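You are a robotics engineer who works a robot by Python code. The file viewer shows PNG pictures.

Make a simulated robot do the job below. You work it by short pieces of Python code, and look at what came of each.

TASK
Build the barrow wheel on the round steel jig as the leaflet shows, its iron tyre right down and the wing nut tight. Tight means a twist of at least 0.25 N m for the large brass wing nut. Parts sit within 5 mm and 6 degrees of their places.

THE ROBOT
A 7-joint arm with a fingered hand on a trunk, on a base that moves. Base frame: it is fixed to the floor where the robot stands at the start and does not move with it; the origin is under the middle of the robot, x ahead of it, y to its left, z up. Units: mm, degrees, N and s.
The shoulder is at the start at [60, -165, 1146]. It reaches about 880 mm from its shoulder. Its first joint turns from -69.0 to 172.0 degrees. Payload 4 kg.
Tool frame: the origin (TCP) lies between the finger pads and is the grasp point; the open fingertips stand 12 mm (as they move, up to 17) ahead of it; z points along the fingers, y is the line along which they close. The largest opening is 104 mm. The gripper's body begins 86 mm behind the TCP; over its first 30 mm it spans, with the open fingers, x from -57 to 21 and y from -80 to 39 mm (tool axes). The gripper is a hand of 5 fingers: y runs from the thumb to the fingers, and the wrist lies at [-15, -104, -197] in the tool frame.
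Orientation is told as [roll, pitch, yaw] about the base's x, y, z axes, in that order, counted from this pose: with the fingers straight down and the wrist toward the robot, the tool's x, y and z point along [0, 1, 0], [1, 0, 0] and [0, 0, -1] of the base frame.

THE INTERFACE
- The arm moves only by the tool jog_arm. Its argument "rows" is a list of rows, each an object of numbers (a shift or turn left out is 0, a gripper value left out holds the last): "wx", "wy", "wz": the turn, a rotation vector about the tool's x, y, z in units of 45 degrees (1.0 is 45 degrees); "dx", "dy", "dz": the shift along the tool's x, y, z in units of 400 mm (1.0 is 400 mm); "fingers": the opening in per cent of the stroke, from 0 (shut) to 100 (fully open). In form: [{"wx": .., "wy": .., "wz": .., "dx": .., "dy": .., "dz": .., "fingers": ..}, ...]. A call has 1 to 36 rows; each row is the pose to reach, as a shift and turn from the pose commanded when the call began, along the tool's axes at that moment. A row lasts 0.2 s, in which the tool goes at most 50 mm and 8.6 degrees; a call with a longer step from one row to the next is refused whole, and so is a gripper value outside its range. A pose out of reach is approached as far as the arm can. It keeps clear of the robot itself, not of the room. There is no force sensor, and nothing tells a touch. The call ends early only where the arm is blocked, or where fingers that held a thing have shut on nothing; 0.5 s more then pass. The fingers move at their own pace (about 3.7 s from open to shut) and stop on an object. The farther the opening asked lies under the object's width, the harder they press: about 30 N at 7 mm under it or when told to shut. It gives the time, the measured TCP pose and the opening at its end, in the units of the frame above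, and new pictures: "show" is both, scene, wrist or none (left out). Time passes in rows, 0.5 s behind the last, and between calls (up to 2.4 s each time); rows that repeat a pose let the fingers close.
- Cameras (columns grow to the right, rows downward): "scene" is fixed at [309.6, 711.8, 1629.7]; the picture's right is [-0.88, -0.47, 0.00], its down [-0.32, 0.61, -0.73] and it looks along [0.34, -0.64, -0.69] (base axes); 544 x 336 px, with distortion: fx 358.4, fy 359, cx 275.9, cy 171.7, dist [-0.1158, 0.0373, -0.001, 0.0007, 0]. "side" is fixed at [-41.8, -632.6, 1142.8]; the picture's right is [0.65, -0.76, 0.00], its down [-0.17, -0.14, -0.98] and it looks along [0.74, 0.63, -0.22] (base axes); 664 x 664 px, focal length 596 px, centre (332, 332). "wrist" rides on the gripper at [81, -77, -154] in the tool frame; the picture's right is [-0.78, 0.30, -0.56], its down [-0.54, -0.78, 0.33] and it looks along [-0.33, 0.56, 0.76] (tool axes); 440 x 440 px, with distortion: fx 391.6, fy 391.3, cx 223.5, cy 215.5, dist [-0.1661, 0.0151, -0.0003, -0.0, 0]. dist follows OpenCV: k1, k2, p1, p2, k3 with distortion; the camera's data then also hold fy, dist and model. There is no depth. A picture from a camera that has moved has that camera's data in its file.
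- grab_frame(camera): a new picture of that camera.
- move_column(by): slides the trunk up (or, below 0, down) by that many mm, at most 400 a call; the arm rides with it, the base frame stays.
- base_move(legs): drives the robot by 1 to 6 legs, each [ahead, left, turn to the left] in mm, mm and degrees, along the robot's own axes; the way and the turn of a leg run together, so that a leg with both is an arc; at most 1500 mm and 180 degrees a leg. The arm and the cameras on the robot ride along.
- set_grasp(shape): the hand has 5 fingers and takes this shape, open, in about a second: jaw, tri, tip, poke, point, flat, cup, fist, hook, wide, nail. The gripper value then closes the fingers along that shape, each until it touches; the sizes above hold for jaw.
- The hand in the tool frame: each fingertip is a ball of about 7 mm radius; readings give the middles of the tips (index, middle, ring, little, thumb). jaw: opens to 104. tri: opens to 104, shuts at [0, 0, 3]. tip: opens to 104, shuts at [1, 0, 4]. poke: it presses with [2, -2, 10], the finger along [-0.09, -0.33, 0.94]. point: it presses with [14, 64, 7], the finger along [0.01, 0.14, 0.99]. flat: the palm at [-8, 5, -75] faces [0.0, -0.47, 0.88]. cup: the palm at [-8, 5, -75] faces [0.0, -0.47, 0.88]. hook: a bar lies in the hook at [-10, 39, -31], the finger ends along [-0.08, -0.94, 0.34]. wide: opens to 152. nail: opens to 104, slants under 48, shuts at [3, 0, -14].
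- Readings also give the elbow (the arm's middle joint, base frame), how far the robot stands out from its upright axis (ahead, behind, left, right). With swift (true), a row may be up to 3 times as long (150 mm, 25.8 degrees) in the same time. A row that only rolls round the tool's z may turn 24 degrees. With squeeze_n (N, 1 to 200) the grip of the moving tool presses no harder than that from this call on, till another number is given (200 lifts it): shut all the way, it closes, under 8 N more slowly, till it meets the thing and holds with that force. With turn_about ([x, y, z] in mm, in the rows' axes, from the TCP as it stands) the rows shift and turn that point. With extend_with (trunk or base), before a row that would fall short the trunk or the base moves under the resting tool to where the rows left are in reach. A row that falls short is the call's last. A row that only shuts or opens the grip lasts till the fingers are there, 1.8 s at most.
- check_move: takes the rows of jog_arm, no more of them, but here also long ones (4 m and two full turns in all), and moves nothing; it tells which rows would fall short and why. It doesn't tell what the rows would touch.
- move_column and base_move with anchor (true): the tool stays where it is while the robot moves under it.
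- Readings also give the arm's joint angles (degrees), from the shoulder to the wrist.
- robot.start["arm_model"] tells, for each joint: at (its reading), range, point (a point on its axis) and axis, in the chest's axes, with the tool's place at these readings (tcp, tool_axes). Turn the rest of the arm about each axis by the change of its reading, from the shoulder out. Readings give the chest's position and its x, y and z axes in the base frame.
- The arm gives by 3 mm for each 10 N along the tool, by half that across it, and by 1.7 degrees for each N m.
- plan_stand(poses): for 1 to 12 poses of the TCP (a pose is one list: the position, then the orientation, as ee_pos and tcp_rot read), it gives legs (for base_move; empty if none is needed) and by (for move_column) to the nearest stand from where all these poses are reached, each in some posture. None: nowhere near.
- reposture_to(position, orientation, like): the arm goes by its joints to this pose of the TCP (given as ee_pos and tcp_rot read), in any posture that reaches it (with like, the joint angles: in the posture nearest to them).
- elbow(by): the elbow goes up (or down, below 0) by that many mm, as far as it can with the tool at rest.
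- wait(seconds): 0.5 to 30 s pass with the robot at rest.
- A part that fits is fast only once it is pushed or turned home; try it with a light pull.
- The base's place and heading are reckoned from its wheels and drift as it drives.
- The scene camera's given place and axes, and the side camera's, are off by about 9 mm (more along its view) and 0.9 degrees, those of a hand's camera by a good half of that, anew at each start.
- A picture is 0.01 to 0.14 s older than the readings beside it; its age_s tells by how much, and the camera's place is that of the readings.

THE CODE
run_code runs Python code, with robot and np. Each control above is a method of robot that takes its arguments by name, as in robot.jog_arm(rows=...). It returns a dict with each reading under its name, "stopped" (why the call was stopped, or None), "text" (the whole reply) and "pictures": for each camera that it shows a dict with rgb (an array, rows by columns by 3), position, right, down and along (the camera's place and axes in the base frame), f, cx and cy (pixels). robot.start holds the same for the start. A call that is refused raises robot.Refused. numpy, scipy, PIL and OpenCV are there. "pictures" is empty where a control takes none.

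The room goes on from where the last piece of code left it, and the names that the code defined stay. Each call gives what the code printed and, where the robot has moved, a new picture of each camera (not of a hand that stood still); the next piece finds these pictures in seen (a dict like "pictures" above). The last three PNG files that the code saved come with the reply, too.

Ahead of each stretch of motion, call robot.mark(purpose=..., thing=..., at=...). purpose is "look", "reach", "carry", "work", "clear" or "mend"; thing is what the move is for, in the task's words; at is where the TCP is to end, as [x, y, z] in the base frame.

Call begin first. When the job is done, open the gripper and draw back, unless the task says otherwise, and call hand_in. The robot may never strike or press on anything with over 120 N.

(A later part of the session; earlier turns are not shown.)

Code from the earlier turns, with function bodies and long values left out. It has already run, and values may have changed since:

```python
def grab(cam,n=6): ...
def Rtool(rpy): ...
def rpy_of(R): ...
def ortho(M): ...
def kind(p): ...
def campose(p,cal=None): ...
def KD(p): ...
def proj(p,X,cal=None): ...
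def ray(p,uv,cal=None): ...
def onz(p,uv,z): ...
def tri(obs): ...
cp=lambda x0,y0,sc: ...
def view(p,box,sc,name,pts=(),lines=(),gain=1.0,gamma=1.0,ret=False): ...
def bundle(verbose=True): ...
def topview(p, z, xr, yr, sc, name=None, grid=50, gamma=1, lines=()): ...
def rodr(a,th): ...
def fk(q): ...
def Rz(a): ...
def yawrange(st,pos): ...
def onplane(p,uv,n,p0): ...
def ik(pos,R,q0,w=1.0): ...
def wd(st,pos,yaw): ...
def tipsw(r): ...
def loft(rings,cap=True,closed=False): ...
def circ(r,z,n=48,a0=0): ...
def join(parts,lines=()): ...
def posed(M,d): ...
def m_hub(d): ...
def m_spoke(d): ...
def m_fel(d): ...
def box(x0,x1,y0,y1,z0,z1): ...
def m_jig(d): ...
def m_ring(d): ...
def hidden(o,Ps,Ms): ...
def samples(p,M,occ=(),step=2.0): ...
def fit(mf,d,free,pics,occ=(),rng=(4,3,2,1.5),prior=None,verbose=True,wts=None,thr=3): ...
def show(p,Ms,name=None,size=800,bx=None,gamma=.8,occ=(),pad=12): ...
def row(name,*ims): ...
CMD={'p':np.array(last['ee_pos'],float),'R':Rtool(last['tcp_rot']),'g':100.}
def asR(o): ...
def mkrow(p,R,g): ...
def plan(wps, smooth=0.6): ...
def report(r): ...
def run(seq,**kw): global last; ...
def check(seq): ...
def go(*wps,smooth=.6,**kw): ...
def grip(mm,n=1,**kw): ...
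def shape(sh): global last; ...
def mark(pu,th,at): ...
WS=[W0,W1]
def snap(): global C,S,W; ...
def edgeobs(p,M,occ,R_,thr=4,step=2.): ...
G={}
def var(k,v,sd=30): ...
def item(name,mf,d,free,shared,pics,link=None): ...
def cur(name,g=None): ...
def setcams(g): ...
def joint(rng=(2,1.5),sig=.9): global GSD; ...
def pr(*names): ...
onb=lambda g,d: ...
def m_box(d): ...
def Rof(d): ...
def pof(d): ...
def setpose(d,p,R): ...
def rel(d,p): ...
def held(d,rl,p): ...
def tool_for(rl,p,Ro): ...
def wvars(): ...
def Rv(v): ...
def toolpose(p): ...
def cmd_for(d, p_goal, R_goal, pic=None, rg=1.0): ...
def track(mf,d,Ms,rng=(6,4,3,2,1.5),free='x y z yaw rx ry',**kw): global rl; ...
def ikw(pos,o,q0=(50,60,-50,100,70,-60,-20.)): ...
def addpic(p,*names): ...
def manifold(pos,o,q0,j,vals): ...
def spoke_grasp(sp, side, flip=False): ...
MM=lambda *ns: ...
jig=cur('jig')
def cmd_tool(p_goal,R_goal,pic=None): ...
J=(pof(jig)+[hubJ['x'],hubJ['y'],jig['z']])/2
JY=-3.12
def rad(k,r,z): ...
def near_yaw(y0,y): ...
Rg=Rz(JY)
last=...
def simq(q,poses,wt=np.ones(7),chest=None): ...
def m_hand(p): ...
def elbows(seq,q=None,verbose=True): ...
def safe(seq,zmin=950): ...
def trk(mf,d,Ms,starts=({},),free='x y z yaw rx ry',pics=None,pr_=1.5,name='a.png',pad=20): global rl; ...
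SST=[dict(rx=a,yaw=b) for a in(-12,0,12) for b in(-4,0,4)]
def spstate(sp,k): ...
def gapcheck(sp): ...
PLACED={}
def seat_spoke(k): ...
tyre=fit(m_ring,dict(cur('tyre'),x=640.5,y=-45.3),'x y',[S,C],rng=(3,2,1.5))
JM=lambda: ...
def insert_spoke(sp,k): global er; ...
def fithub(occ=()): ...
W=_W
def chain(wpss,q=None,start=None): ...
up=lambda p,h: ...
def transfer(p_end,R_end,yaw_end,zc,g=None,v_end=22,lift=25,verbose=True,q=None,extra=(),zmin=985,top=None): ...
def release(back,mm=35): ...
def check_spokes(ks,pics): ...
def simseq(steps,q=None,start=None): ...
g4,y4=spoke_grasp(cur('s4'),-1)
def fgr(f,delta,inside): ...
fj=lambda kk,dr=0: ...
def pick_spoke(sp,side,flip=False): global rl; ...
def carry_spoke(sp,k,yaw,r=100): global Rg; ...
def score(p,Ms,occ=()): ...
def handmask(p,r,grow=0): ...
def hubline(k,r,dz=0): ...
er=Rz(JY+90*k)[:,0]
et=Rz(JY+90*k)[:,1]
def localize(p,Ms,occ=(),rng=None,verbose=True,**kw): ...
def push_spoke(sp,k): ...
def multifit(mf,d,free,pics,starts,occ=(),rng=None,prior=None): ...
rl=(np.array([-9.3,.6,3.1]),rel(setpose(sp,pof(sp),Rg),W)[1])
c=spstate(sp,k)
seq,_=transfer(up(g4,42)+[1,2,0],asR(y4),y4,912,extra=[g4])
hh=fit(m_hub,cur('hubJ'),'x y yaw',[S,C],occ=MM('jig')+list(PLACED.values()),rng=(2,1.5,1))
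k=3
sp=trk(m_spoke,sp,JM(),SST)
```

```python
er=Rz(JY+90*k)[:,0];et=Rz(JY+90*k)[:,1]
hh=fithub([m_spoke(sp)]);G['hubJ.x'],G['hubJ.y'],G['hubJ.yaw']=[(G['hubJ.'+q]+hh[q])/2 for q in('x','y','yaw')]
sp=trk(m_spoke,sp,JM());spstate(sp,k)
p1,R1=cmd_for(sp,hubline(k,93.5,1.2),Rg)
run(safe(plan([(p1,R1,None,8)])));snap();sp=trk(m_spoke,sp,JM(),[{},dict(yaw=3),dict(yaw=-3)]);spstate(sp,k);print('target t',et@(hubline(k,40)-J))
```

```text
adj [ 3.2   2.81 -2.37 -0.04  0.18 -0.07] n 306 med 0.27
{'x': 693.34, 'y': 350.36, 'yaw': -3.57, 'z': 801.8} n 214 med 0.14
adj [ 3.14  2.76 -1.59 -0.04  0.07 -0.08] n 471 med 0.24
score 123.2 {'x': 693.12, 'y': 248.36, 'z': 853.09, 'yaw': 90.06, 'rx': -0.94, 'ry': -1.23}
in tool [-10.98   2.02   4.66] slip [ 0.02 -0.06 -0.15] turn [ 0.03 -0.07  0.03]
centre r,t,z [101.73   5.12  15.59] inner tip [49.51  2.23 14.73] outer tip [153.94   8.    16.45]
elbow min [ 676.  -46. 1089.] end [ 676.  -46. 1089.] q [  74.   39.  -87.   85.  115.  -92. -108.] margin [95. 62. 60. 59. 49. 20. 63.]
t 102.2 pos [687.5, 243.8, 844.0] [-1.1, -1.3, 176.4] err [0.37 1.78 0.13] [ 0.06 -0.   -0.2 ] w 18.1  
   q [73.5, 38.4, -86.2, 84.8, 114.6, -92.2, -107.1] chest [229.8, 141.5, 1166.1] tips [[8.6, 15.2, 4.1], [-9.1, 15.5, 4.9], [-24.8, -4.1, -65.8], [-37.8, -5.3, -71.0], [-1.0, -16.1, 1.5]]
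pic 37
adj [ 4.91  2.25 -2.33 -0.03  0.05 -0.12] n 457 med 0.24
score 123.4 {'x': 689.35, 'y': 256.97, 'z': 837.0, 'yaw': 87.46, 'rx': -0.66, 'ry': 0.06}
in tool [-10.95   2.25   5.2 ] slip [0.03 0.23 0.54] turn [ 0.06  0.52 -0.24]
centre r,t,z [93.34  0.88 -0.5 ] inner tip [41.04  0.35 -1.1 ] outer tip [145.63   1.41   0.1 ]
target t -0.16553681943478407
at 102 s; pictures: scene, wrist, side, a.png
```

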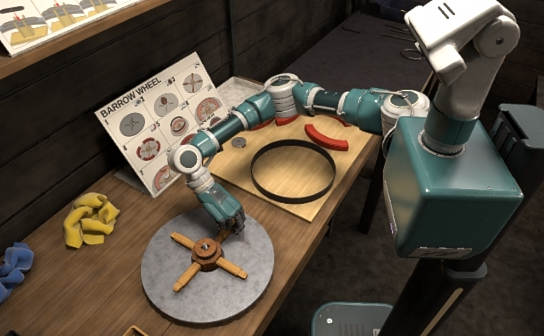

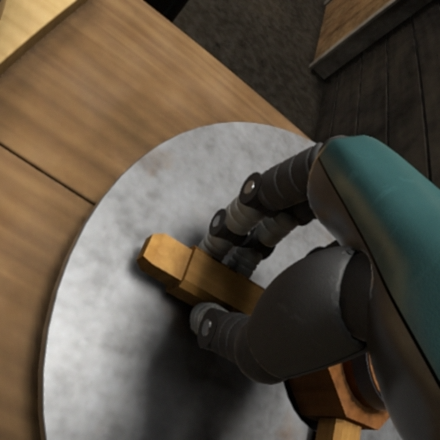

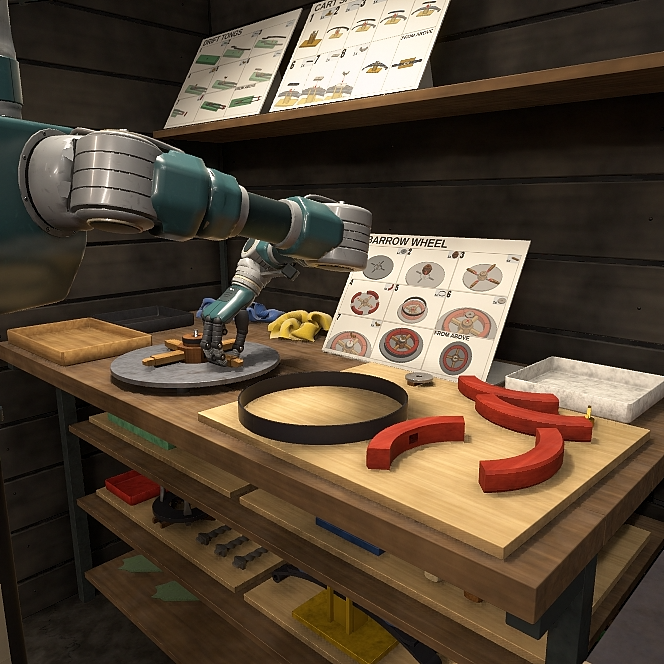

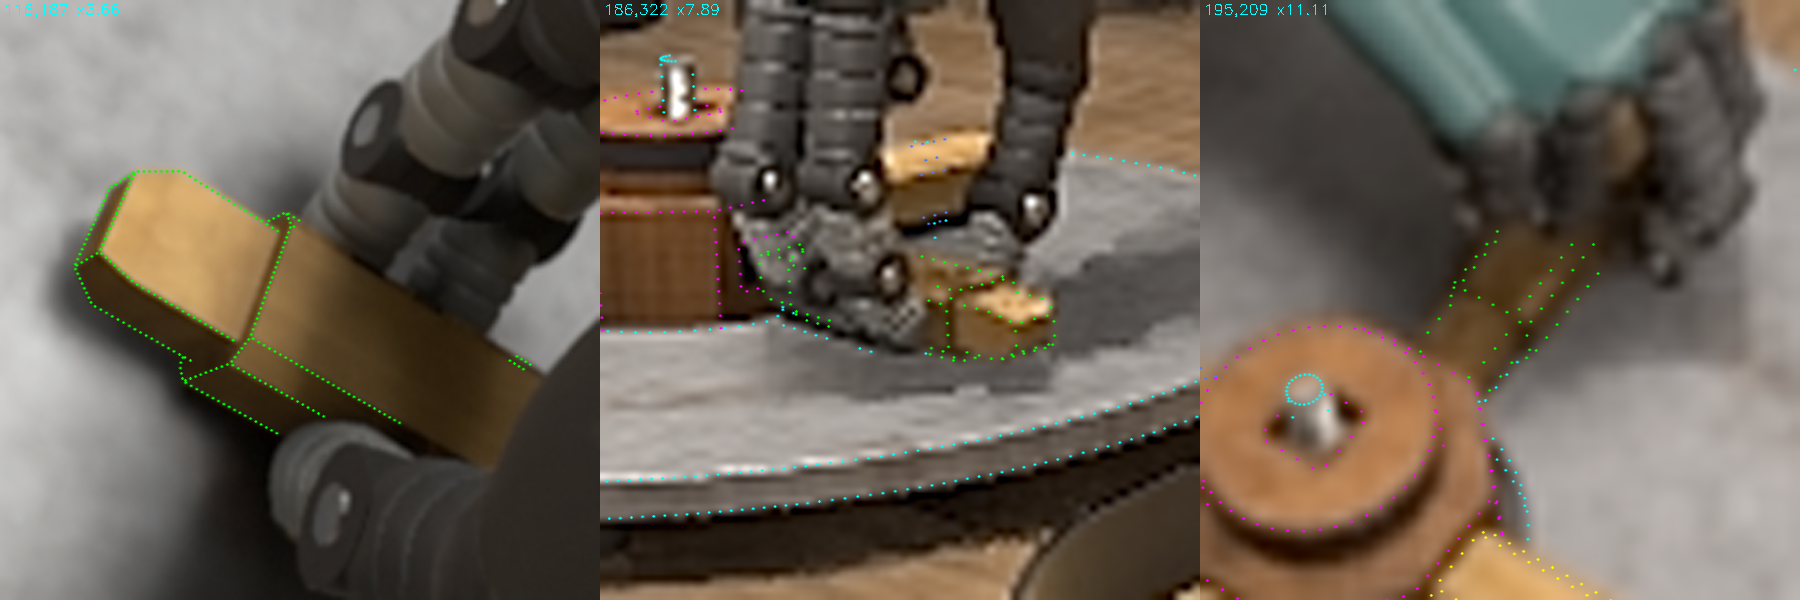

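```python
p1,R1=cmd_for(sp,hubline(k,91,0.1),Rg,rg=.6);r_=rl
run(safe(plan([(p1,R1,None,2.5),(p1-er*7,R1,None,3)])));snap();sp=trk(m_spoke,sp,JM(),[{},dict(yaw=3),dict(yaw=-3)]);c=spstate(sp,k)
assert c[0]<85.5 and abs(rl[0][0]-r_[0][0])<1.2
sp=push_spoke(sp,k)
```

```text
elbow min [ 677.  -40. 1087.] end [ 677.  -40. 1087.] q [  73.   38.  -86.   84.  115.  -92. -107.] margin [97. 61. 61. 59. 49. 23. 64.]
t 103.7 pos [686.6, 251.8, 845.1] [-1.1, -1.3, 176.4] err [0.09 0.6  0.7 ] [-0.33  0.04  0.14] w 18.0  
   q [73.6, 37.2, -86.1, 84.0, 114.6, -92.2, -106.5] chest [229.9, 141.5, 1166.1] tips [[8.6, 15.2, 4.1], [-8.9, 15.6, 2.7], [-24.8, -4.1, -65.8], [-37.8, -5.3, -71.0], [-0.4, -16.1, 3.2]]
pic 38
adj [ 4.74  2.04 -1.8  -0.01  0.07 -0.02] n 456 med 0.13
score 128.7 {'x': 688.7, 'y': 264.6, 'z': 838.33, 'yaw': 86.06, 'rx': -0.61, 'ry': 0.48}
in tool [-10.23   1.63   4.63] slip [ 0.72 -0.62 -0.57] turn [-0.46 -0.11  1.33]
centre r,t,z [85.76 -0.18  0.83] inner tip [33.47  0.56  0.24] outer tip [138.05  -0.92   1.42]
Traceback (most recent call last):
  File "code60", line 4, in <module>
    assert c[0]<85.5 and abs(rl[0][0]-r_[0][0])<1.2
           ^^^^^^^^^^^^^^^^^^^^^^^^^^^^^^^^^^^^^^^^
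AssertionError
at 104 s; pictures: scene, wrist, side, a.png
```

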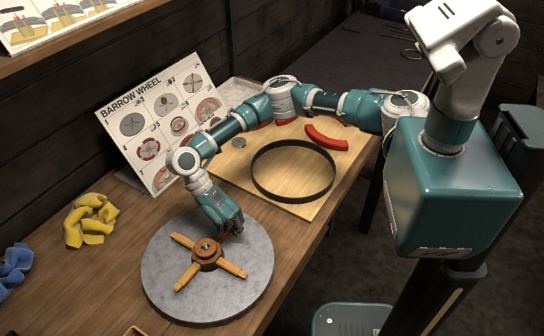

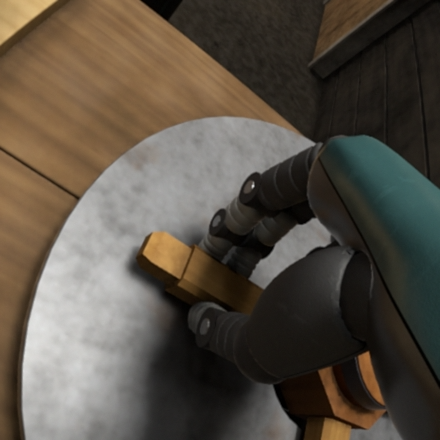

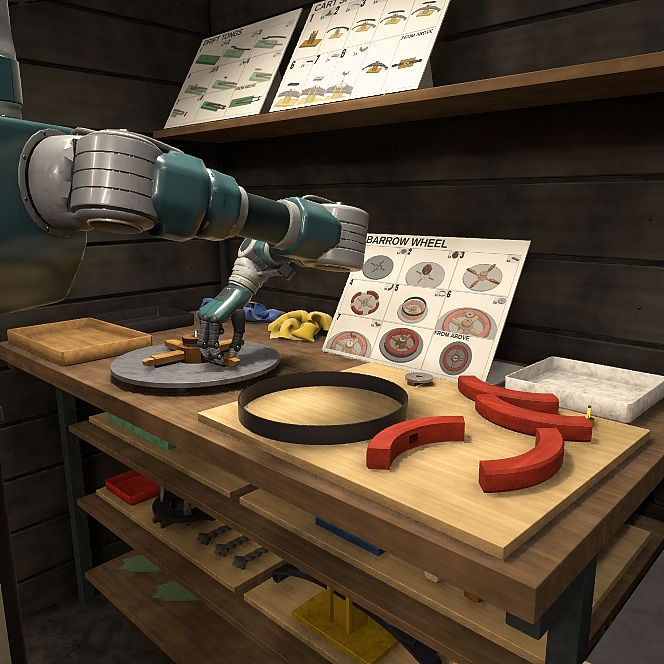

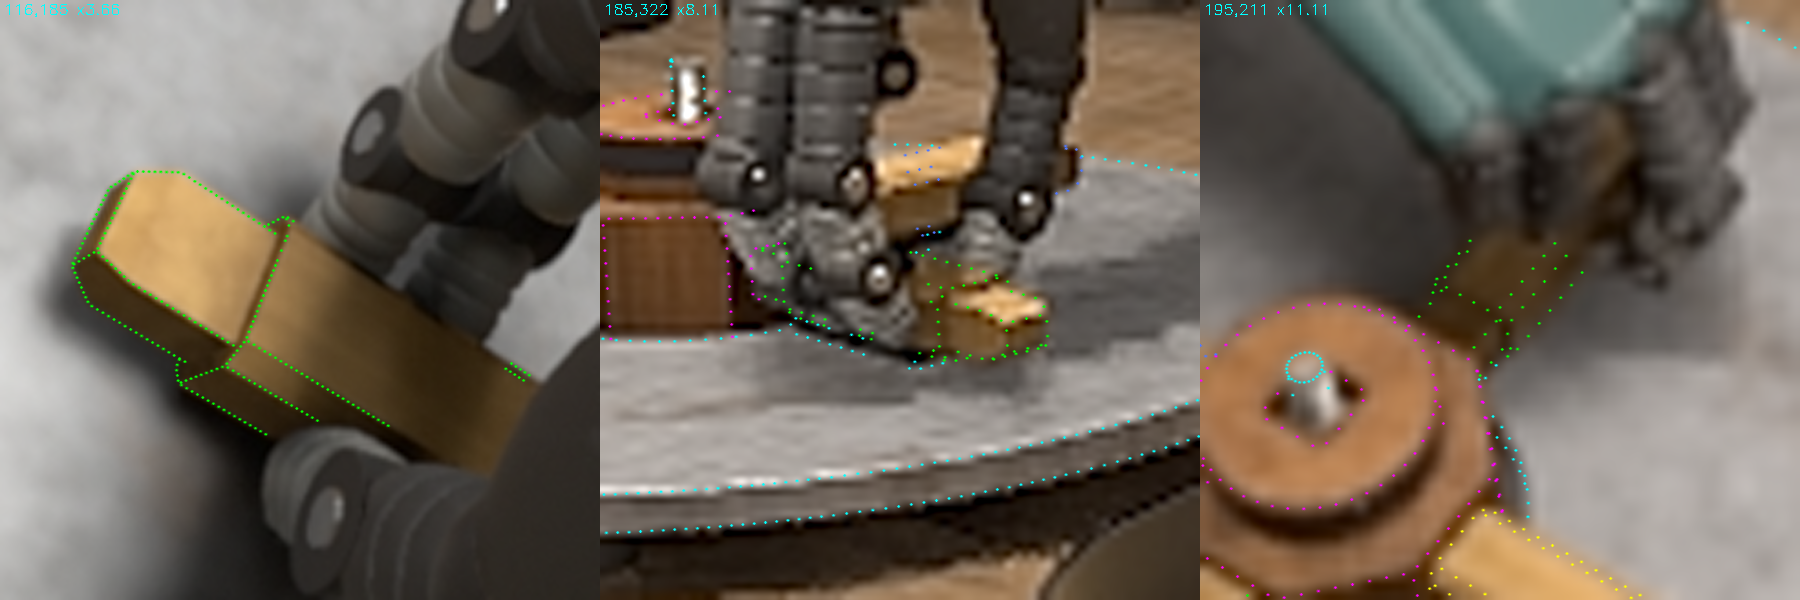

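```python
sp=push_spoke(sp,k)
```

```text
centre r,t,z [85.76 -0.18  0.83] inner tip [33.47  0.56  0.24] outer tip [138.05  -0.92   1.42]
elbow min [ 680.  -19. 1085.] end [ 680.  -19. 1085.] q [  74.   34.  -86.   81.  115.  -92. -107.] margin [96. 57. 61. 60. 49. 23. 65.]
t 105.5 pos [688.9, 268.0, 844.2] [-1.3, -1.3, 176.2] err [ 1.2  -4.93 -0.2 ] [-0.13  0.03 -0.06] w 18.0  
   q [74.3, 34.0, -86.9, 80.9, 115.1, -91.6, -106.3] chest [230.0, 141.3, 1165.7] tips [[8.6, 15.2, 4.1], [-8.9, 16.2, 3.0], [-24.8, -4.1, -65.8], [-37.8, -5.3, -71.0], [0.7, -16.3, 3.6]]
pic 39
adj [ 3.38  1.83 -2.76  0.08  0.04  0.02] n 417 med 0.14
score 120.9 {'x': 690.33, 'y': 281.63, 'z': 837.97, 'yaw': 86.64, 'rx': -0.23, 'ry': -0.03}
in tool [-9.15  1.81  4.47] slip [ 1.09  0.18 -0.16] turn [ 0.39 -0.18 -0.92]
centre r,t,z [68.66  0.52  0.47] inner tip [16.36  0.74  0.26] outer tip [120.96   0.29   0.67]
at 106 s; pictures: scene, wrist, side, a.png
```

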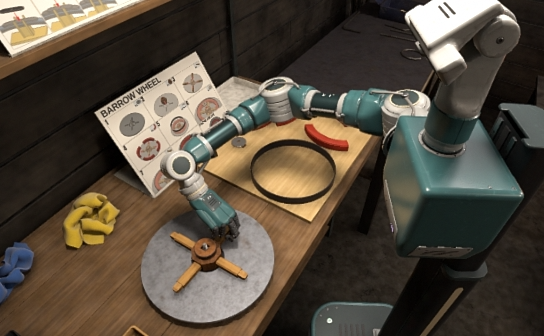

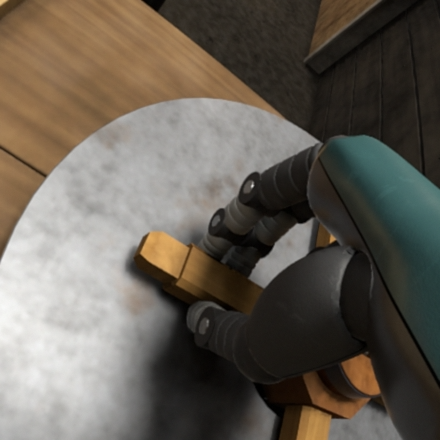

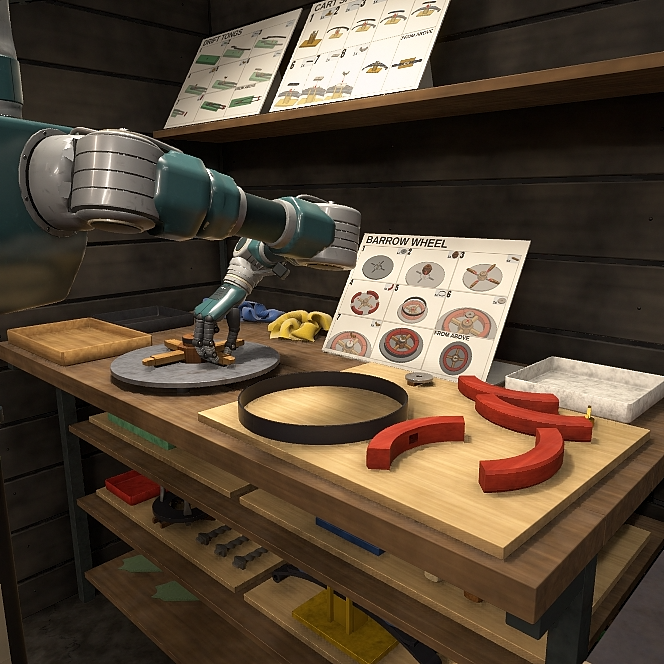

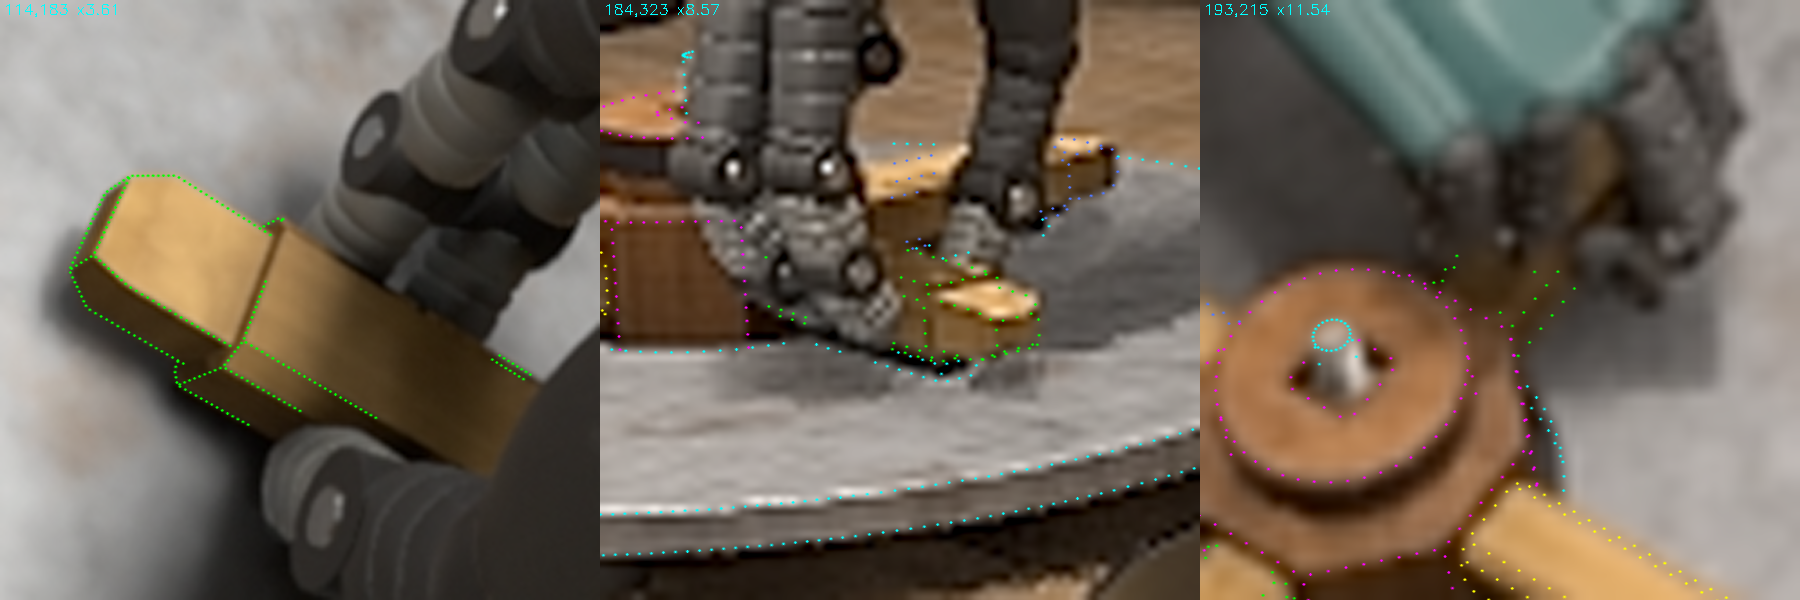

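```python
PLACED['s3']=m_spoke(sp)
def fsteps(n,kk,delta,inside):
    a=fgr(cur('f'+n),delta,inside);b=fgr(fj(kk,28),delta,inside);print(n,a[0].round(),round(a[1]),'->',b[0].round(),round(b[1]))
    return [('pick'+n,*a),('put%d'%kk,*b)]
q=simseq(fsteps('A',1,-16,True)+fsteps('B',0,-21,False)+fsteps('D',3,21,False)+fsteps('C',2,21,False))
print();q=simseq(fsteps('B',3,21,False)+fsteps('A',0,-16,True))
print();q=simseq(fsteps('A',1,-16,True)+fsteps('B',0,21,False))
```

```text
A [ 642. -231.  829.] 62 -> [733. 489. 840.] 71
B [ 599. -391.  829.] 64 -> [828. 301. 840.] 156
D [ 842. -293.  829.] 15 -> [728. 211. 840.] 108
C [ 768. -366.  829.] 16 -> [554. 316. 840.] 18
pickA path: rows 23 bow 0 f [0.33 0.67] elbow z 1089 q [  77.  121. -110.  100.  137.  -48.  -89.] margin [91. 21. 37. 29. 27. 21. 66.]
put1 path: rows 25 bow 70 f [0.33 0.67] elbow z 1044 q [ 68.  18. -79.  81.  58. -54.  17.] margin [94. 21. 38. 27. 27. 54. 84.]
pickB path: rows 29 bow 70 f [0.33 0.67] elbow z 1046 q [  83.  120. -117.   67.  147.  -72. -113.] margin [87. 22. 30. 25. 17. 39. 59.]
put0 path: rows 25 bow 0 f [0.33 0.67] elbow z 1092 q [  77.   18.  -84.   34.  115.  -97. -116.] margin [87. 23. 31. 32. 18. 16. 56.]
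pickD path: rows 26 bow 0 f [0.33 0.67] elbow z 1095 q [ 64.  99. -96.  75. 128. -27. -37.] margin [89. 41. 51. 33. 36. 16. 57.]
put3 path: rows 20 bow 0 f [0.33 0.67] elbow z 1091 q [ 66.  60. -80. 101. 105. -56. -53.] margin [ 99.  42.  52.  35.  38.  54. 119.]
pickC path: rows 22 bow 0 f [0.33 0.67] elbow z 1093 q [  76.  109. -110.   73.  142.  -33.  -58.] margin [ 94.  32.  37.  32.  22.  55. 114.]
put2 path: rows 25 bow 70 f [0.33 0.67] elbow z 993 q [  57.   26.  -89.  133.   22. -110.  101.] margin [95. 30. 39.  0. 23.  0. 71.]

B [ 683. -398.  829.] 106 -> [728. 211. 840.] 108
A [ 642. -231.  829.] 62 -> [832. 310. 840.] -19
pickB path: rows 24 bow 0 f [0.65 0.9 ] elbow z 1089 q [  57.   86. -110.   26.  156. -100. -153.] margin [92. 41. 37. 24.  8. 10. 19.]
put3 path: rows 22 bow 0 f [0.33 0.67] elbow z 1106 q [ 71.  60. -87. 101. 108. -53. -54.] margin [93. 42. 38. 26. 10. 11. 20.]
pickA path: rows 19 bow 0 f [0.1  0.35] elbow z 1108 q [  78.  122. -111.  100.  136.  -48.  -88.] margin [92. 21. 36. 29. 28. 55. 84.]
put0 path: rows 22 bow 70 f [0.33 0.67] elbow z 1015 q [  60.   26.  -68.   88.   26. -100.   94.] margin [92. 21. 38. 25. 28. 10. 78.]

A [ 642. -231.  829.] 62 -> [733. 489. 840.] 71
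B [ 683. -398.  829.] 106 -> [833. 385. 840.] 198
pickA path: rows 23 bow 0 f [0.33 0.67] elbow z 1089 q [  77.  121. -110.  100.  137.  -48.  -89.] margin [91. 21. 37. 29. 27. 21. 66.]
put1 path: rows 25 bow 70 f [0.33 0.67] elbow z 1044 q [ 68.  18. -79.  81.  58. -54.  17.] margin [94. 21. 38. 27. 27. 54. 84.]
pickB path: rows 29 bow 70 f [1 1] elbow z 1046 q [  40.   86.  -88.   26.  152. -101. -152.] margin [98. 42. 59. 24. 12. 12. 20.]
put0 path: rows 28 bow 0 f [0.1  0.35] elbow z 1083 q [  83.   -4.  -80.    8.   96. -114. -151.] margin [86. 19. 60.  6. 13.  0. 21.]
at 106 s; pictures: none, as the robot has not moved
```

```python
q=simseq(fsteps('A',2,-16,True)+fsteps('D',3,21,False)+fsteps('B',1,16,True)+fsteps('C',0,-21,False))
print();q=simseq(fsteps('C',2,-21,False)+fsteps('A',1,-16,True))
print();q=simseq(fsteps('D',3,21,False)+fsteps('B',1,-16,True))
```

```text
A [ 642. -231.  829.] 62 -> [555. 390. 840.] 161
D [ 842. -293.  829.] 15 -> [728. 211. 840.] 108
B [ 673. -401.  829.] -79 -> [669. 492. 840.] 103
C [ 776. -282.  829.] -26 -> [828. 301. 840.] 156
pickA path: rows 23 bow 0 f [0.33 0.67] elbow z 1089 q [  77.  121. -110.  100.  137.  -48.  -89.] margin [91. 21. 37. 29. 27. 21. 66.]
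put2 path: rows 23 bow 70 f [0.33 0.67] elbow z 1062 q [ 71.  22. -87.  93. 107. -72. -71.] margin [94. 22. 38. 26. 27. 40. 84.]
pickD path: rows 27 bow 0 f [0.33 0.67] elbow z 1065 q [ 65.  99. -97.  75. 128. -27. -37.] margin [ 94.  40.  50.  23.  36.  40. 101.]
put3 path: rows 20 bow 0 f [0.33 0.67] elbow z 1092 q [ 66.  60. -81. 101. 105. -55. -53.] margin [ 98.  42.  51.  35.  38.  55. 119.]
pickB path: rows 32 bow 70 f [0.33 0.67] elbow z 1095 q [  72.  116. -106.  101.   50.  -62.  109.] margin [98. 25. 41. 23. 57. 46. 63.]
put1 path: rows 37 bow 70 f [0.65 0.9 ] elbow z 1051 q [ 69.  17. -81.  80.  82. -54. -21.] margin [96. 21. 42. 23. 65. 46. 64.]
pickC path: rows 27 bow 70 f [0.33 0.67] elbow z 1054 q [ 62. 109. -97. 103.  47. -36.  76.] margin [96. 33. 50. 25. 80. 57. 96.]
put0 path: rows 31 bow 0 f [0.33 0.67] elbow z 1086 q [  75.   17.  -79.   34.  110.  -98. -115.] margin [91. 32. 51. 32. 49. 14. 57.]

C [ 776. -282.  829.] -26 -> [559. 400. 840.] -24
A [ 642. -231.  829.] 62 -> [733. 489. 840.] 71
pickC path: rows 34 bow 0 f [0.33 0.67] elbow z 1089 q [ 66. 109. -99. 103.  47. -37.  75.] margin [91. 31. 48. 29. 44. 21. 66.]
put2 path: rows 25 bow 70 f [0.33 0.67] elbow z 1091 q [  82.   -1. -106.  103.   63. -111.  154.] margin [82. 22. 41. 11. 96.  0. 18.]
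pickA path: rows 23 bow 70 f [0.33 0.67] elbow z 1095 q [ 108.  129. -118.  100.  113.  -65.  -75.] margin [62. 17. 26.  0. 50.  1. 18.]
put1 path: rows 25 bow 70 f [0.33 0.67] elbow z 1097 q [  89.   17. -111.   81.   74.  -35.   30.] margin [63. 17. 30. 27. 50. 44. 98.]

D [ 842. -293.  829.] 15 -> [728. 211. 840.] 108
B [ 609. -395.  829.] -111 -> [733. 489. 840.] 71
pickD path: rows 28 bow 0 f [0.33 0.67] elbow z 1089 q [ 64.  99. -96.  75. 128. -27. -37.] margin [91. 42. 51. 45. 36. 21. 66.]
put3 path: rows 20 bow 0 f [0.33 0.67] elbow z 1092 q [ 66.  60. -80. 101. 105. -56. -53.] margin [ 99.  42.  52.  35.  38.  55. 119.]
pickB path: rows 36 bow 70 f [0.33 0.67] elbow z 1094 q [  74.  117. -107.  103.   59.  -81.  132.] margin [96. 25. 40. 13. 57. 26. 40.]
put1 path: rows 31 bow 70 f [0.33 0.67] elbow z 1083 q [ 76.  19. -91.  81.  64. -48.  22.] margin [89. 25. 41.  9. 97. 22. 40.]
at 106 s; pictures: none, as the robot has not moved
```

```python
mark('clear','spoke',up(CMD['p'],55));grip(42)
BOARD={n:cur('f'+n) for n in 'ABCD'}
def reach_fel(n,delta,inside):
    global fe,DL,IN
    DL,IN=delta,inside
    e=fit(m_fel,BOARD[n],'x y yaw',[S,C],occ=[m_fel(f) for m,f in BOARD.items() if m!=n],rng=(3,2,1.5));assert np.linalg.norm(pof(e)-pof(BOARD[n]))<4
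    g,y=fgr(BOARD[n],delta,inside)
    seq,_=transfer(up(g,45)+[2,3,0],asR(y),y,912,extra=[g]);safe(seq)
    mark('reach','felloe',g);run(seq);CMD['yaw']=y;snap()
    W['adj']=np.array([-2,-3,-1,0,0,0.]);Ms=[m_fel(f) for m,f in BOARD.items() if m!=n]+MM('board','wash')+[m_ring(tyre)]
    localize(W,[m_fel(BOARD[n])]+Ms);fe=fit(m_fel,BOARD[n],'x y yaw',[W],occ=Ms,rng=(3,2,1.5));print(fgr(fe,delta,inside)[0]-toolpose(W)[0])
    row('a.png',show(W,[m_fel(fe)]+Ms,size=700,bx=(0,0,440,440)),show(C,JM(),size=700,bx=(140,200,280,325)))
reach_fel('A',-16,True)
SPK=check_spokes([0,1,2,3],[S,C])
for kk,e in SPK.items(): PLACED['s%d'%kk]=m_spoke(e)
```

```text
t 107.2 pos [687.0, 273.6, 845.3] [-1.3, -1.3, 176.2] err [-0.7   0.67  0.9 ] [-0.13  0.03 -0.06] w 41.2  
   q [74.4, 33.9, -86.8, 80.9, 115.3, -91.4, -106.3] chest [230.3, 142.2, 1165.2] tips [[7.4, 28.5, 4.5], [-9.1, 28.1, 3.8], [-24.7, -5.5, -57.4], [-36.3, -7.3, -63.7], [-0.3, -28.8, 3.7]]
{'x': 611.52, 'y': -222.24, 'yaw': 78.29} n 446 med 0.24
path: rows 21 bow 0 f [0.33 0.67] elbow z 1090 q [  78.  122. -110.  100.  136.  -48.  -89.] margin [91. 21. 37. 29. 28. 20. 66.]
elbow min [ 682.  -20. 1090.] end [ 319. -315. 1209.] q [  75.  124. -102.  103.  135.  -53.  -83.] margin [91. 21. 45. 29. 29. 20. 66.]
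t 112.4 pos [642.1, -229.4, 874.3] [0.0, -0.1, 62.4] err [-2.28 -1.09 -0.16] [ 0.09 -0.05  0.09] w 41.2  
   q [74.4, 125.0, -101.3, 104.2, 134.4, -51.8, -82.4] chest [227.4, 138.9, 1166.7] tips [[7.4, 28.5, 4.5], [-9.1, 28.1, 3.8], [-24.6, -6.7, -55.4], [-35.7, -7.6, -61.7], [-0.3, -28.8, 3.7]]
pic 40
adj [-3.07 -3.91 -4.08  0.09 -0.09 -0.26] n 984 med 0.25
{'x': 612.86, 'y': -222.41, 'yaw': 77.85} n 581 med 0.25
[  3.41   1.   -42.6 ]
0 centre r,t,z [68.49 -0.13  0.  ] inner tip [16.19 -0.25  0.  ] outer tip [120.79  -0.02   0.  ]
1 centre r,t,z [69.95 -1.68  0.  ] inner tip [17.68  0.09  0.  ] outer tip [122.22  -3.45   0.  ]
2 centre r,t,z [69.   -0.34  0.  ] inner tip [16.7   0.05  0.  ] outer tip [121.3   -0.74   0.  ]
3 centre r,t,z [68.41  0.2   0.  ] inner tip [16.11  0.5   0.  ] outer tip [120.7  -0.1   0. ]
at 112 s; pictures: scene, wrist, side, a.png
```

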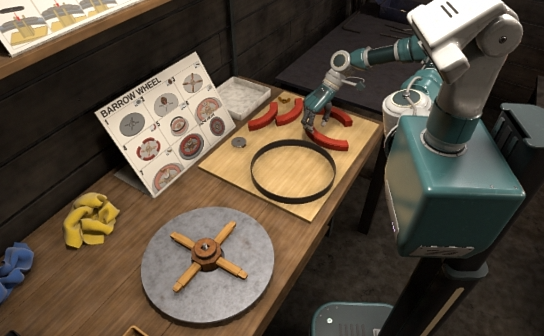

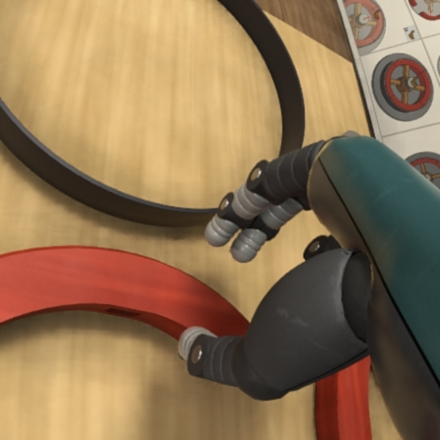

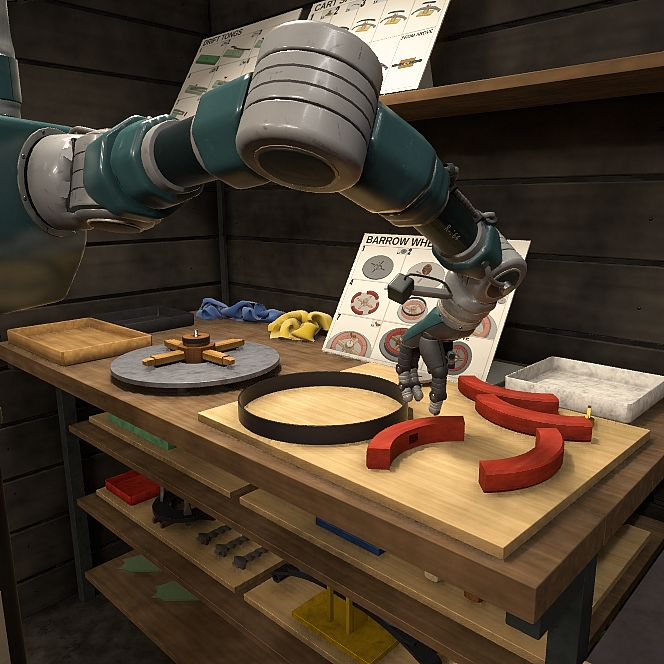

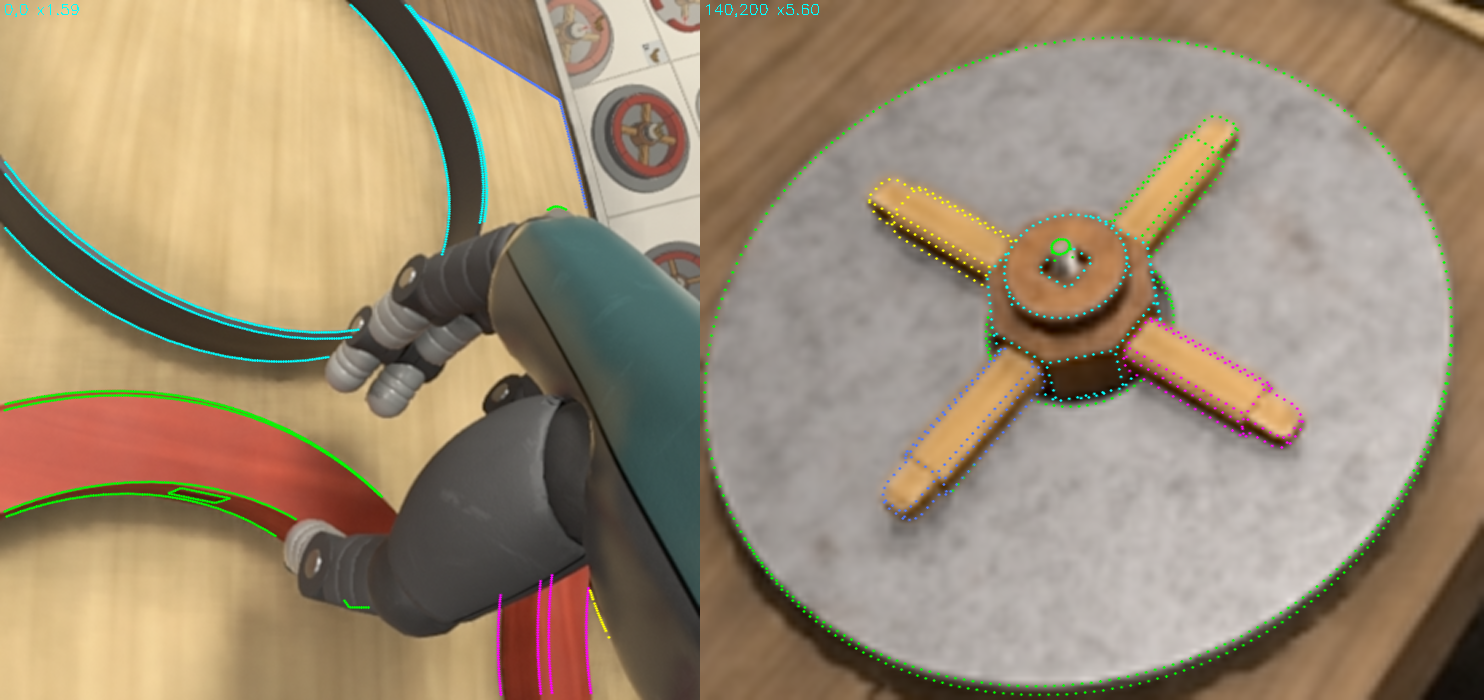

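```python
def pick_fel(n):
    global rl,fe
    g,y=fgr(BOARD[n],DL,IN);g=g-asR(y)@[0,1.3,0]+[0,0,.5]
    p1,R1=cmd_tool(g,asR(y))
    run(safe(plan([(p1+[0,0,25],R1,None,15),(p1,R1,None,12)])));grip(14,squeeze_n=22);snap()
    fe=BOARD.pop(n);W['adj']=WS[-2]['adj'].copy()
    Ms=[m_fel(f) for f in BOARD.values()]+MM('board','wash')+[m_ring(tyre)]
    fe=fit(m_fel,fe,'x y yaw',[S,C],occ=Ms+[m_hand(W)],rng=(3,2,1.5),prior=dict(x=1,y=1,yaw=1))
    localize(W,[m_fel(fe)]+Ms);rl=rel(fe,W);print(rl[0])
    row('a.png',*[show(p,[m_fel(fe)],size=600) for p in(W,S,C)])
def carry_fel(k,dr=34,dz=16):
    global Rg,er,et,fe
    er=Rz(JY+90*k)[:,0];et=Rz(JY+90*k)[:,1];Rg=Rz(JY+90*k)
    yaw=fgr(fj(k),DL,IN)[1]
    p1,R1=cmd_for(fe,rad(k,115+dr,jig['z']+dz),Rg);p1=p1+W['adj'][:3]-[2.5,2,-2]
    seq,_=transfer(p1,R1,yaw,925);safe(seq)
    mark('carry','felloe',fgr(fj(k),DL,IN)[0]);run(seq);CMD['yaw']=yaw;snap()
FST=[dict(rx=a,ry=b,yaw=c) for a,b,c in[(0,0,0),(3,0,0),(-3,0,0),(0,3,0),(0,-3,0),(0,0,3),(0,0,-3)]]
def festate(fe,k):
    Rk=Rz(JY+90*k);o=np.array([J[0],J[1],jig['z']]);f=lambda v:Rk.T@(pof(fe)+Rof(fe)@v-o)
    m=f(np.array([-13,0,0]));print('mortise r,t,z',m,'ends',f(Rz(45)@[117,0,0]-[115,0,0]),f(Rz(-45)@[117,0,0]-[115,0,0]),'yaw',round((fe['yaw']-JY-90*k+180)%360-180,2));return m
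pick_fel('A');assert 18<last['gripper_width']<30
```

```text
elbow min [ 336. -321. 1194.] end [ 336. -321. 1194.] q [  77.  121. -109.  100.  136.  -48.  -87.] margin [93. 23. 38. 41. 28. 63. 85.]
t 113.9 pos [644.7, -228.8, 831.9] [0.1, -0.1, 62.4] err [-1.   -0.7  -0.46] [ 0.3  -0.09 -0.17] w 41.2  
   q [77.3, 121.3, -109.2, 101.2, 135.2, -47.4, -86.4] chest [227.6, 138.8, 1166.7] tips [[7.4, 28.5, 4.5], [-9.1, 28.1, 3.8], [-24.6, -6.7, -55.4], [-35.7, -7.6, -61.7], [-0.3, -28.8, 3.7]]
t 115.2 pos [644.7, -228.8, 832.0] [0.0, -0.1, 62.4] err [-1.   -0.7  -0.36] [ 0.25 -0.18 -0.17] w 24.0  
   q [77.3, 121.3, -109.2, 101.2, 135.2, -47.4, -86.4] chest [227.6, 138.8, 1166.7] tips [[8.1, 18.4, 4.1], [-8.1, 18.3, 2.3], [-25.1, -7.5, -61.0], [-35.7, -7.1, -67.4], [1.1, -18.3, 2.7]]
pic 41
{'x': 613.05, 'y': -218.65, 'yaw': 78.59} n 363 med 0.26
adj [-0.77 -3.37 -5.07  0.28 -0.19 -0.19] n 1019 med 0.25
[34.53 -4.2  15.46]
at 115 s; pictures: scene, wrist, side, a.png
```

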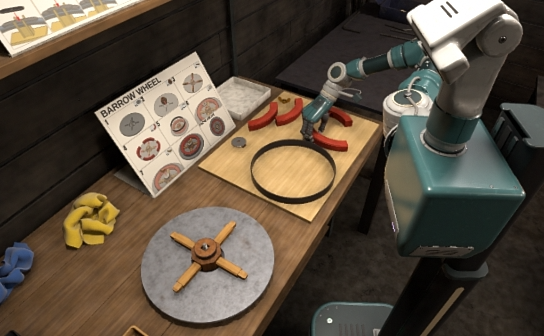

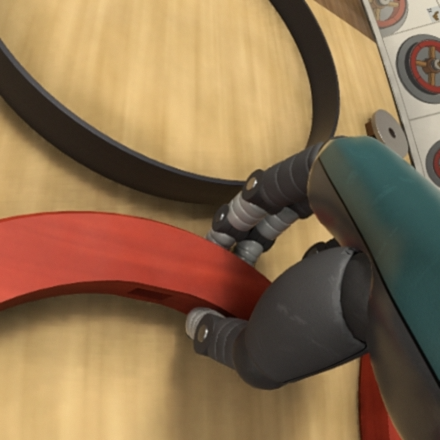

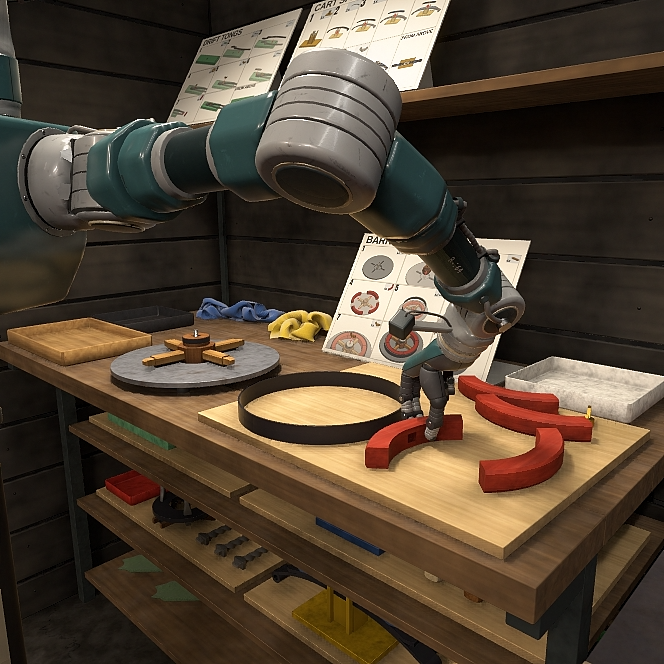

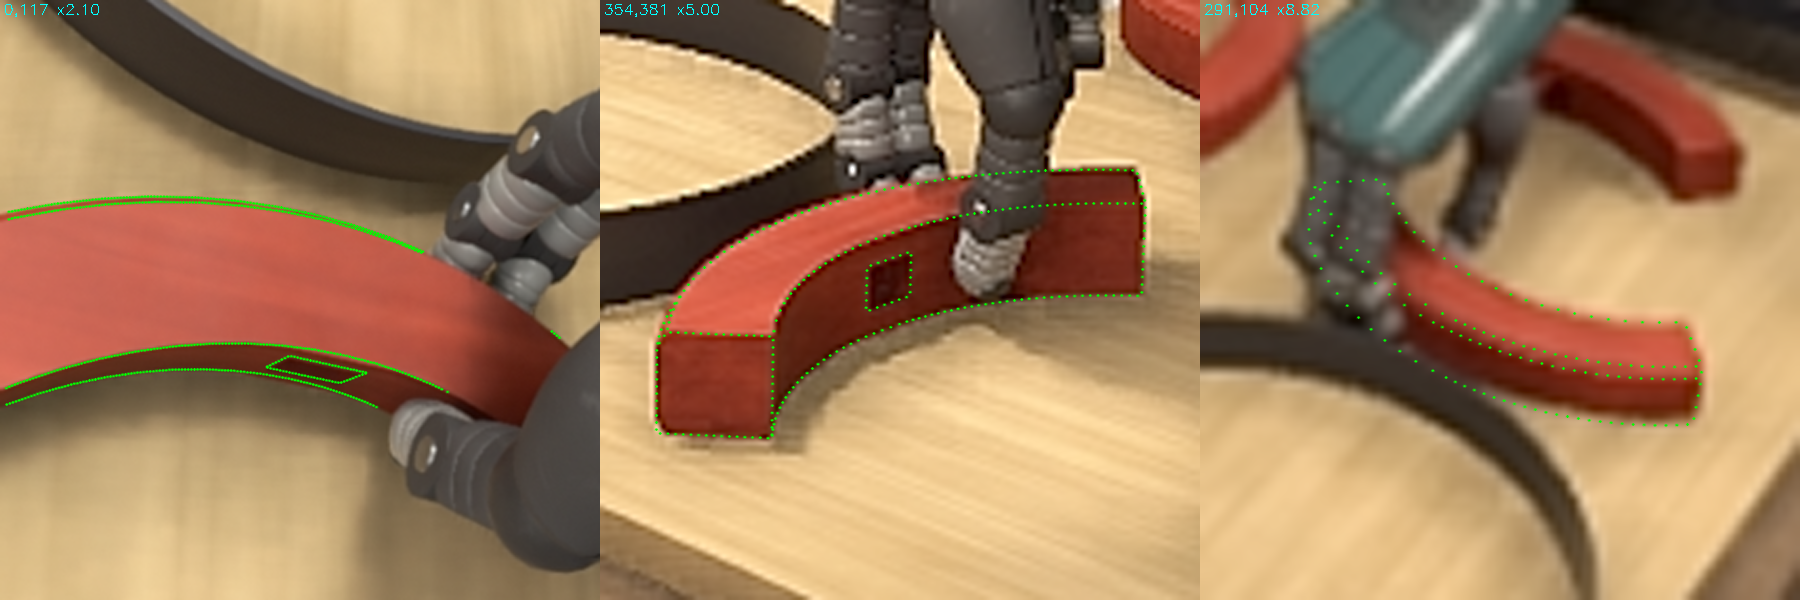

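```python
k=2;carry_fel(k,dz=22)
fe=trk(m_fel,fe,JM(),FST,pr_=3);festate(fe,k);
```

```text
path: rows 24 bow 70 f [0.33 0.67] elbow z 1071 q [ 72.  22. -86.  95. 108. -74. -69.] margin [93. 21. 39. 26. 29. 38. 86.]
elbow min [ 675.   50. 1071.] end [ 675.   50. 1071.] q [ 72.  22. -86.  95. 108. -74. -69.] margin [93. 21. 39. 26. 29. 38. 86.]
t 121.0 pos [549.4, 391.2, 863.0] [-0.1, 0.2, 160.8] err [-0.06  1.25  1.  ] [ 0.14 -0.04 -0.06] w 23.2  
   q [72.5, 21.8, -85.6, 95.7, 107.1, -73.4, -67.7] chest [229.6, 142.9, 1166.4] tips [[7.4, 18.4, 4.1], [-8.1, 18.3, 2.3], [-25.1, -3.3, -66.0], [-37.1, -5.9, -70.0], [-0.6, -18.5, 2.0]]
pic 42
adj [ 2.01  4.75 -2.06  0.06 -0.   -0.08] n 240 med 0.14
score 256.0 {'x': 543.75, 'y': 363.09, 'z': 843.98, 'yaw': 177.7, 'rx': 3.17, 'ry': -1.54}
in tool [32.89 -4.72 17.75] slip [-1.65 -0.52  2.29] turn [-0.02 -3.43 -0.63]
mortise r,t,z [137.28  -4.88  21.13] ends [116.73  77.43  16.95] [119.32 -87.75  26.27] yaw 0.82
at 121 s; pictures: scene, wrist, side, a.png
```

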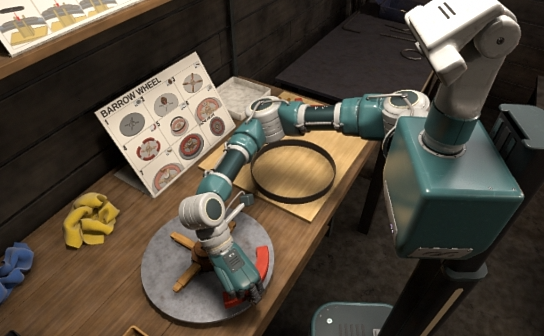

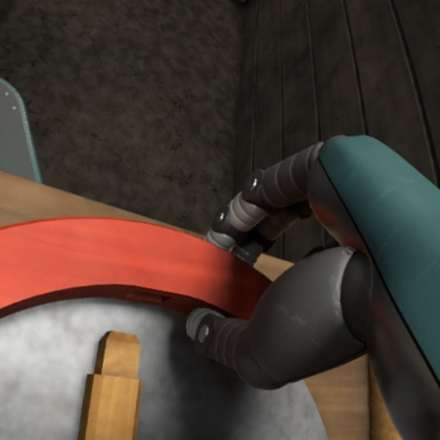

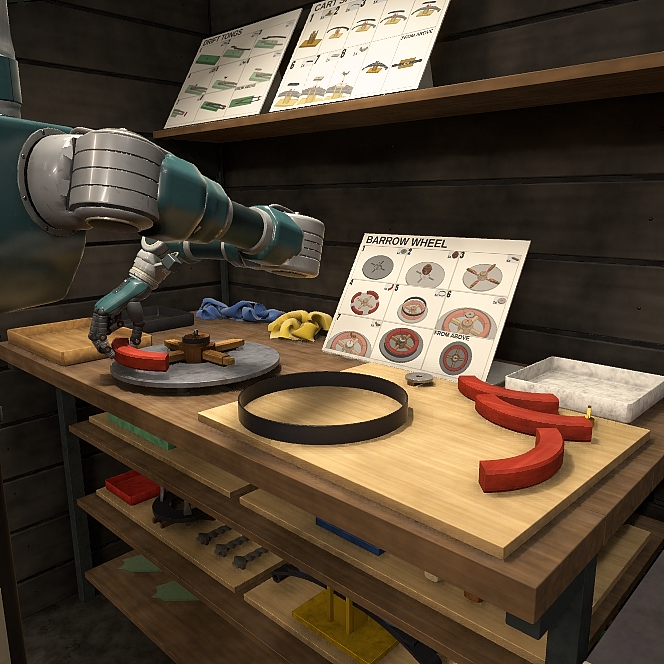

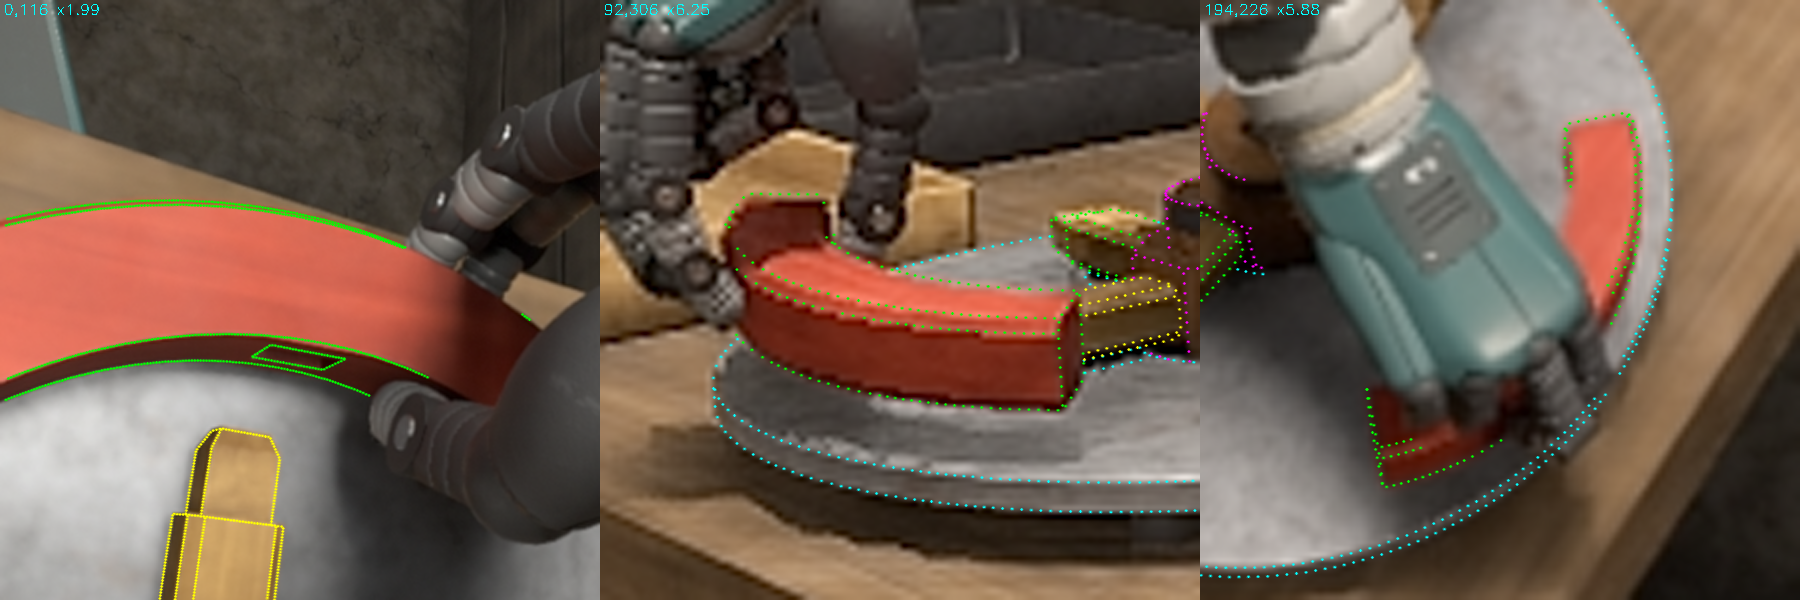

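```python
def tenon_t(k):
    e=SPK[k];ax=Rof(e)[:,0];ax=ax*np.sign(ax@er);return et@(pof(e)+ax*50-J)
def fel_to(fe,k,r,dz,t=None,rg=1.):
    t=tenon_t(k) if t is None else t
    return cmd_for(fe,rad(k,r+13,jig['z']+dz)+et*t,Rg,rg=rg)
p1,R1=fel_to(fe,k,126,.9)
run(safe(plan([(p1+er*2+[0,0,4],R1,None,9),(p1,R1,None,4)])));snap()
fe=trk(m_fel,fe,JM(),FST[:1],pr_=3);festate(fe,k);print('tenon t',tenon_t(k))
```

```text
elbow min [ 674.   56. 1062.] end [ 674.   56. 1062.] q [ 71.  21. -87.  90. 108. -75. -71.] margin [ 98.  44.  60.  49.  56.  40. 101.]
t 122.4 pos [558.9, 386.3, 842.6] [3.2, -0.4, 160.2] err [-2.56  0.11  2.51] [0.39 0.06 0.2 ] w 23.0  
   q [71.7, 20.8, -87.5, 90.6, 109.0, -74.7, -70.5] chest [228.0, 142.8, 1167.1] tips [[8.1, 19.0, 3.5], [-8.1, 18.3, 2.3], [-25.1, -3.3, -66.0], [-37.1, -5.9, -70.0], [-0.6, -18.5, 2.0]]
pic 43
adj [ 2.72  3.76 -0.54  0.03  0.21 -0.15] n 465 med 0.13
score 206.7 {'x': 554.61, 'y': 357.55, 'z': 827.3, 'yaw': 176.51, 'rx': 1.56, 'ry': 0.79}
in tool [32.57 -4.54 16.16] slip [-0.32  0.19 -1.59] turn [-1.08 -1.2   0.6 ]
mortise r,t,z [126.13   0.32   3.93] ends [107.43  83.15   1.46] [106.3  -82.25   5.81] yaw -0.37
tenon t -0.7199826069064909
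at 122 s; pictures: scene, wrist, side, a.png
```

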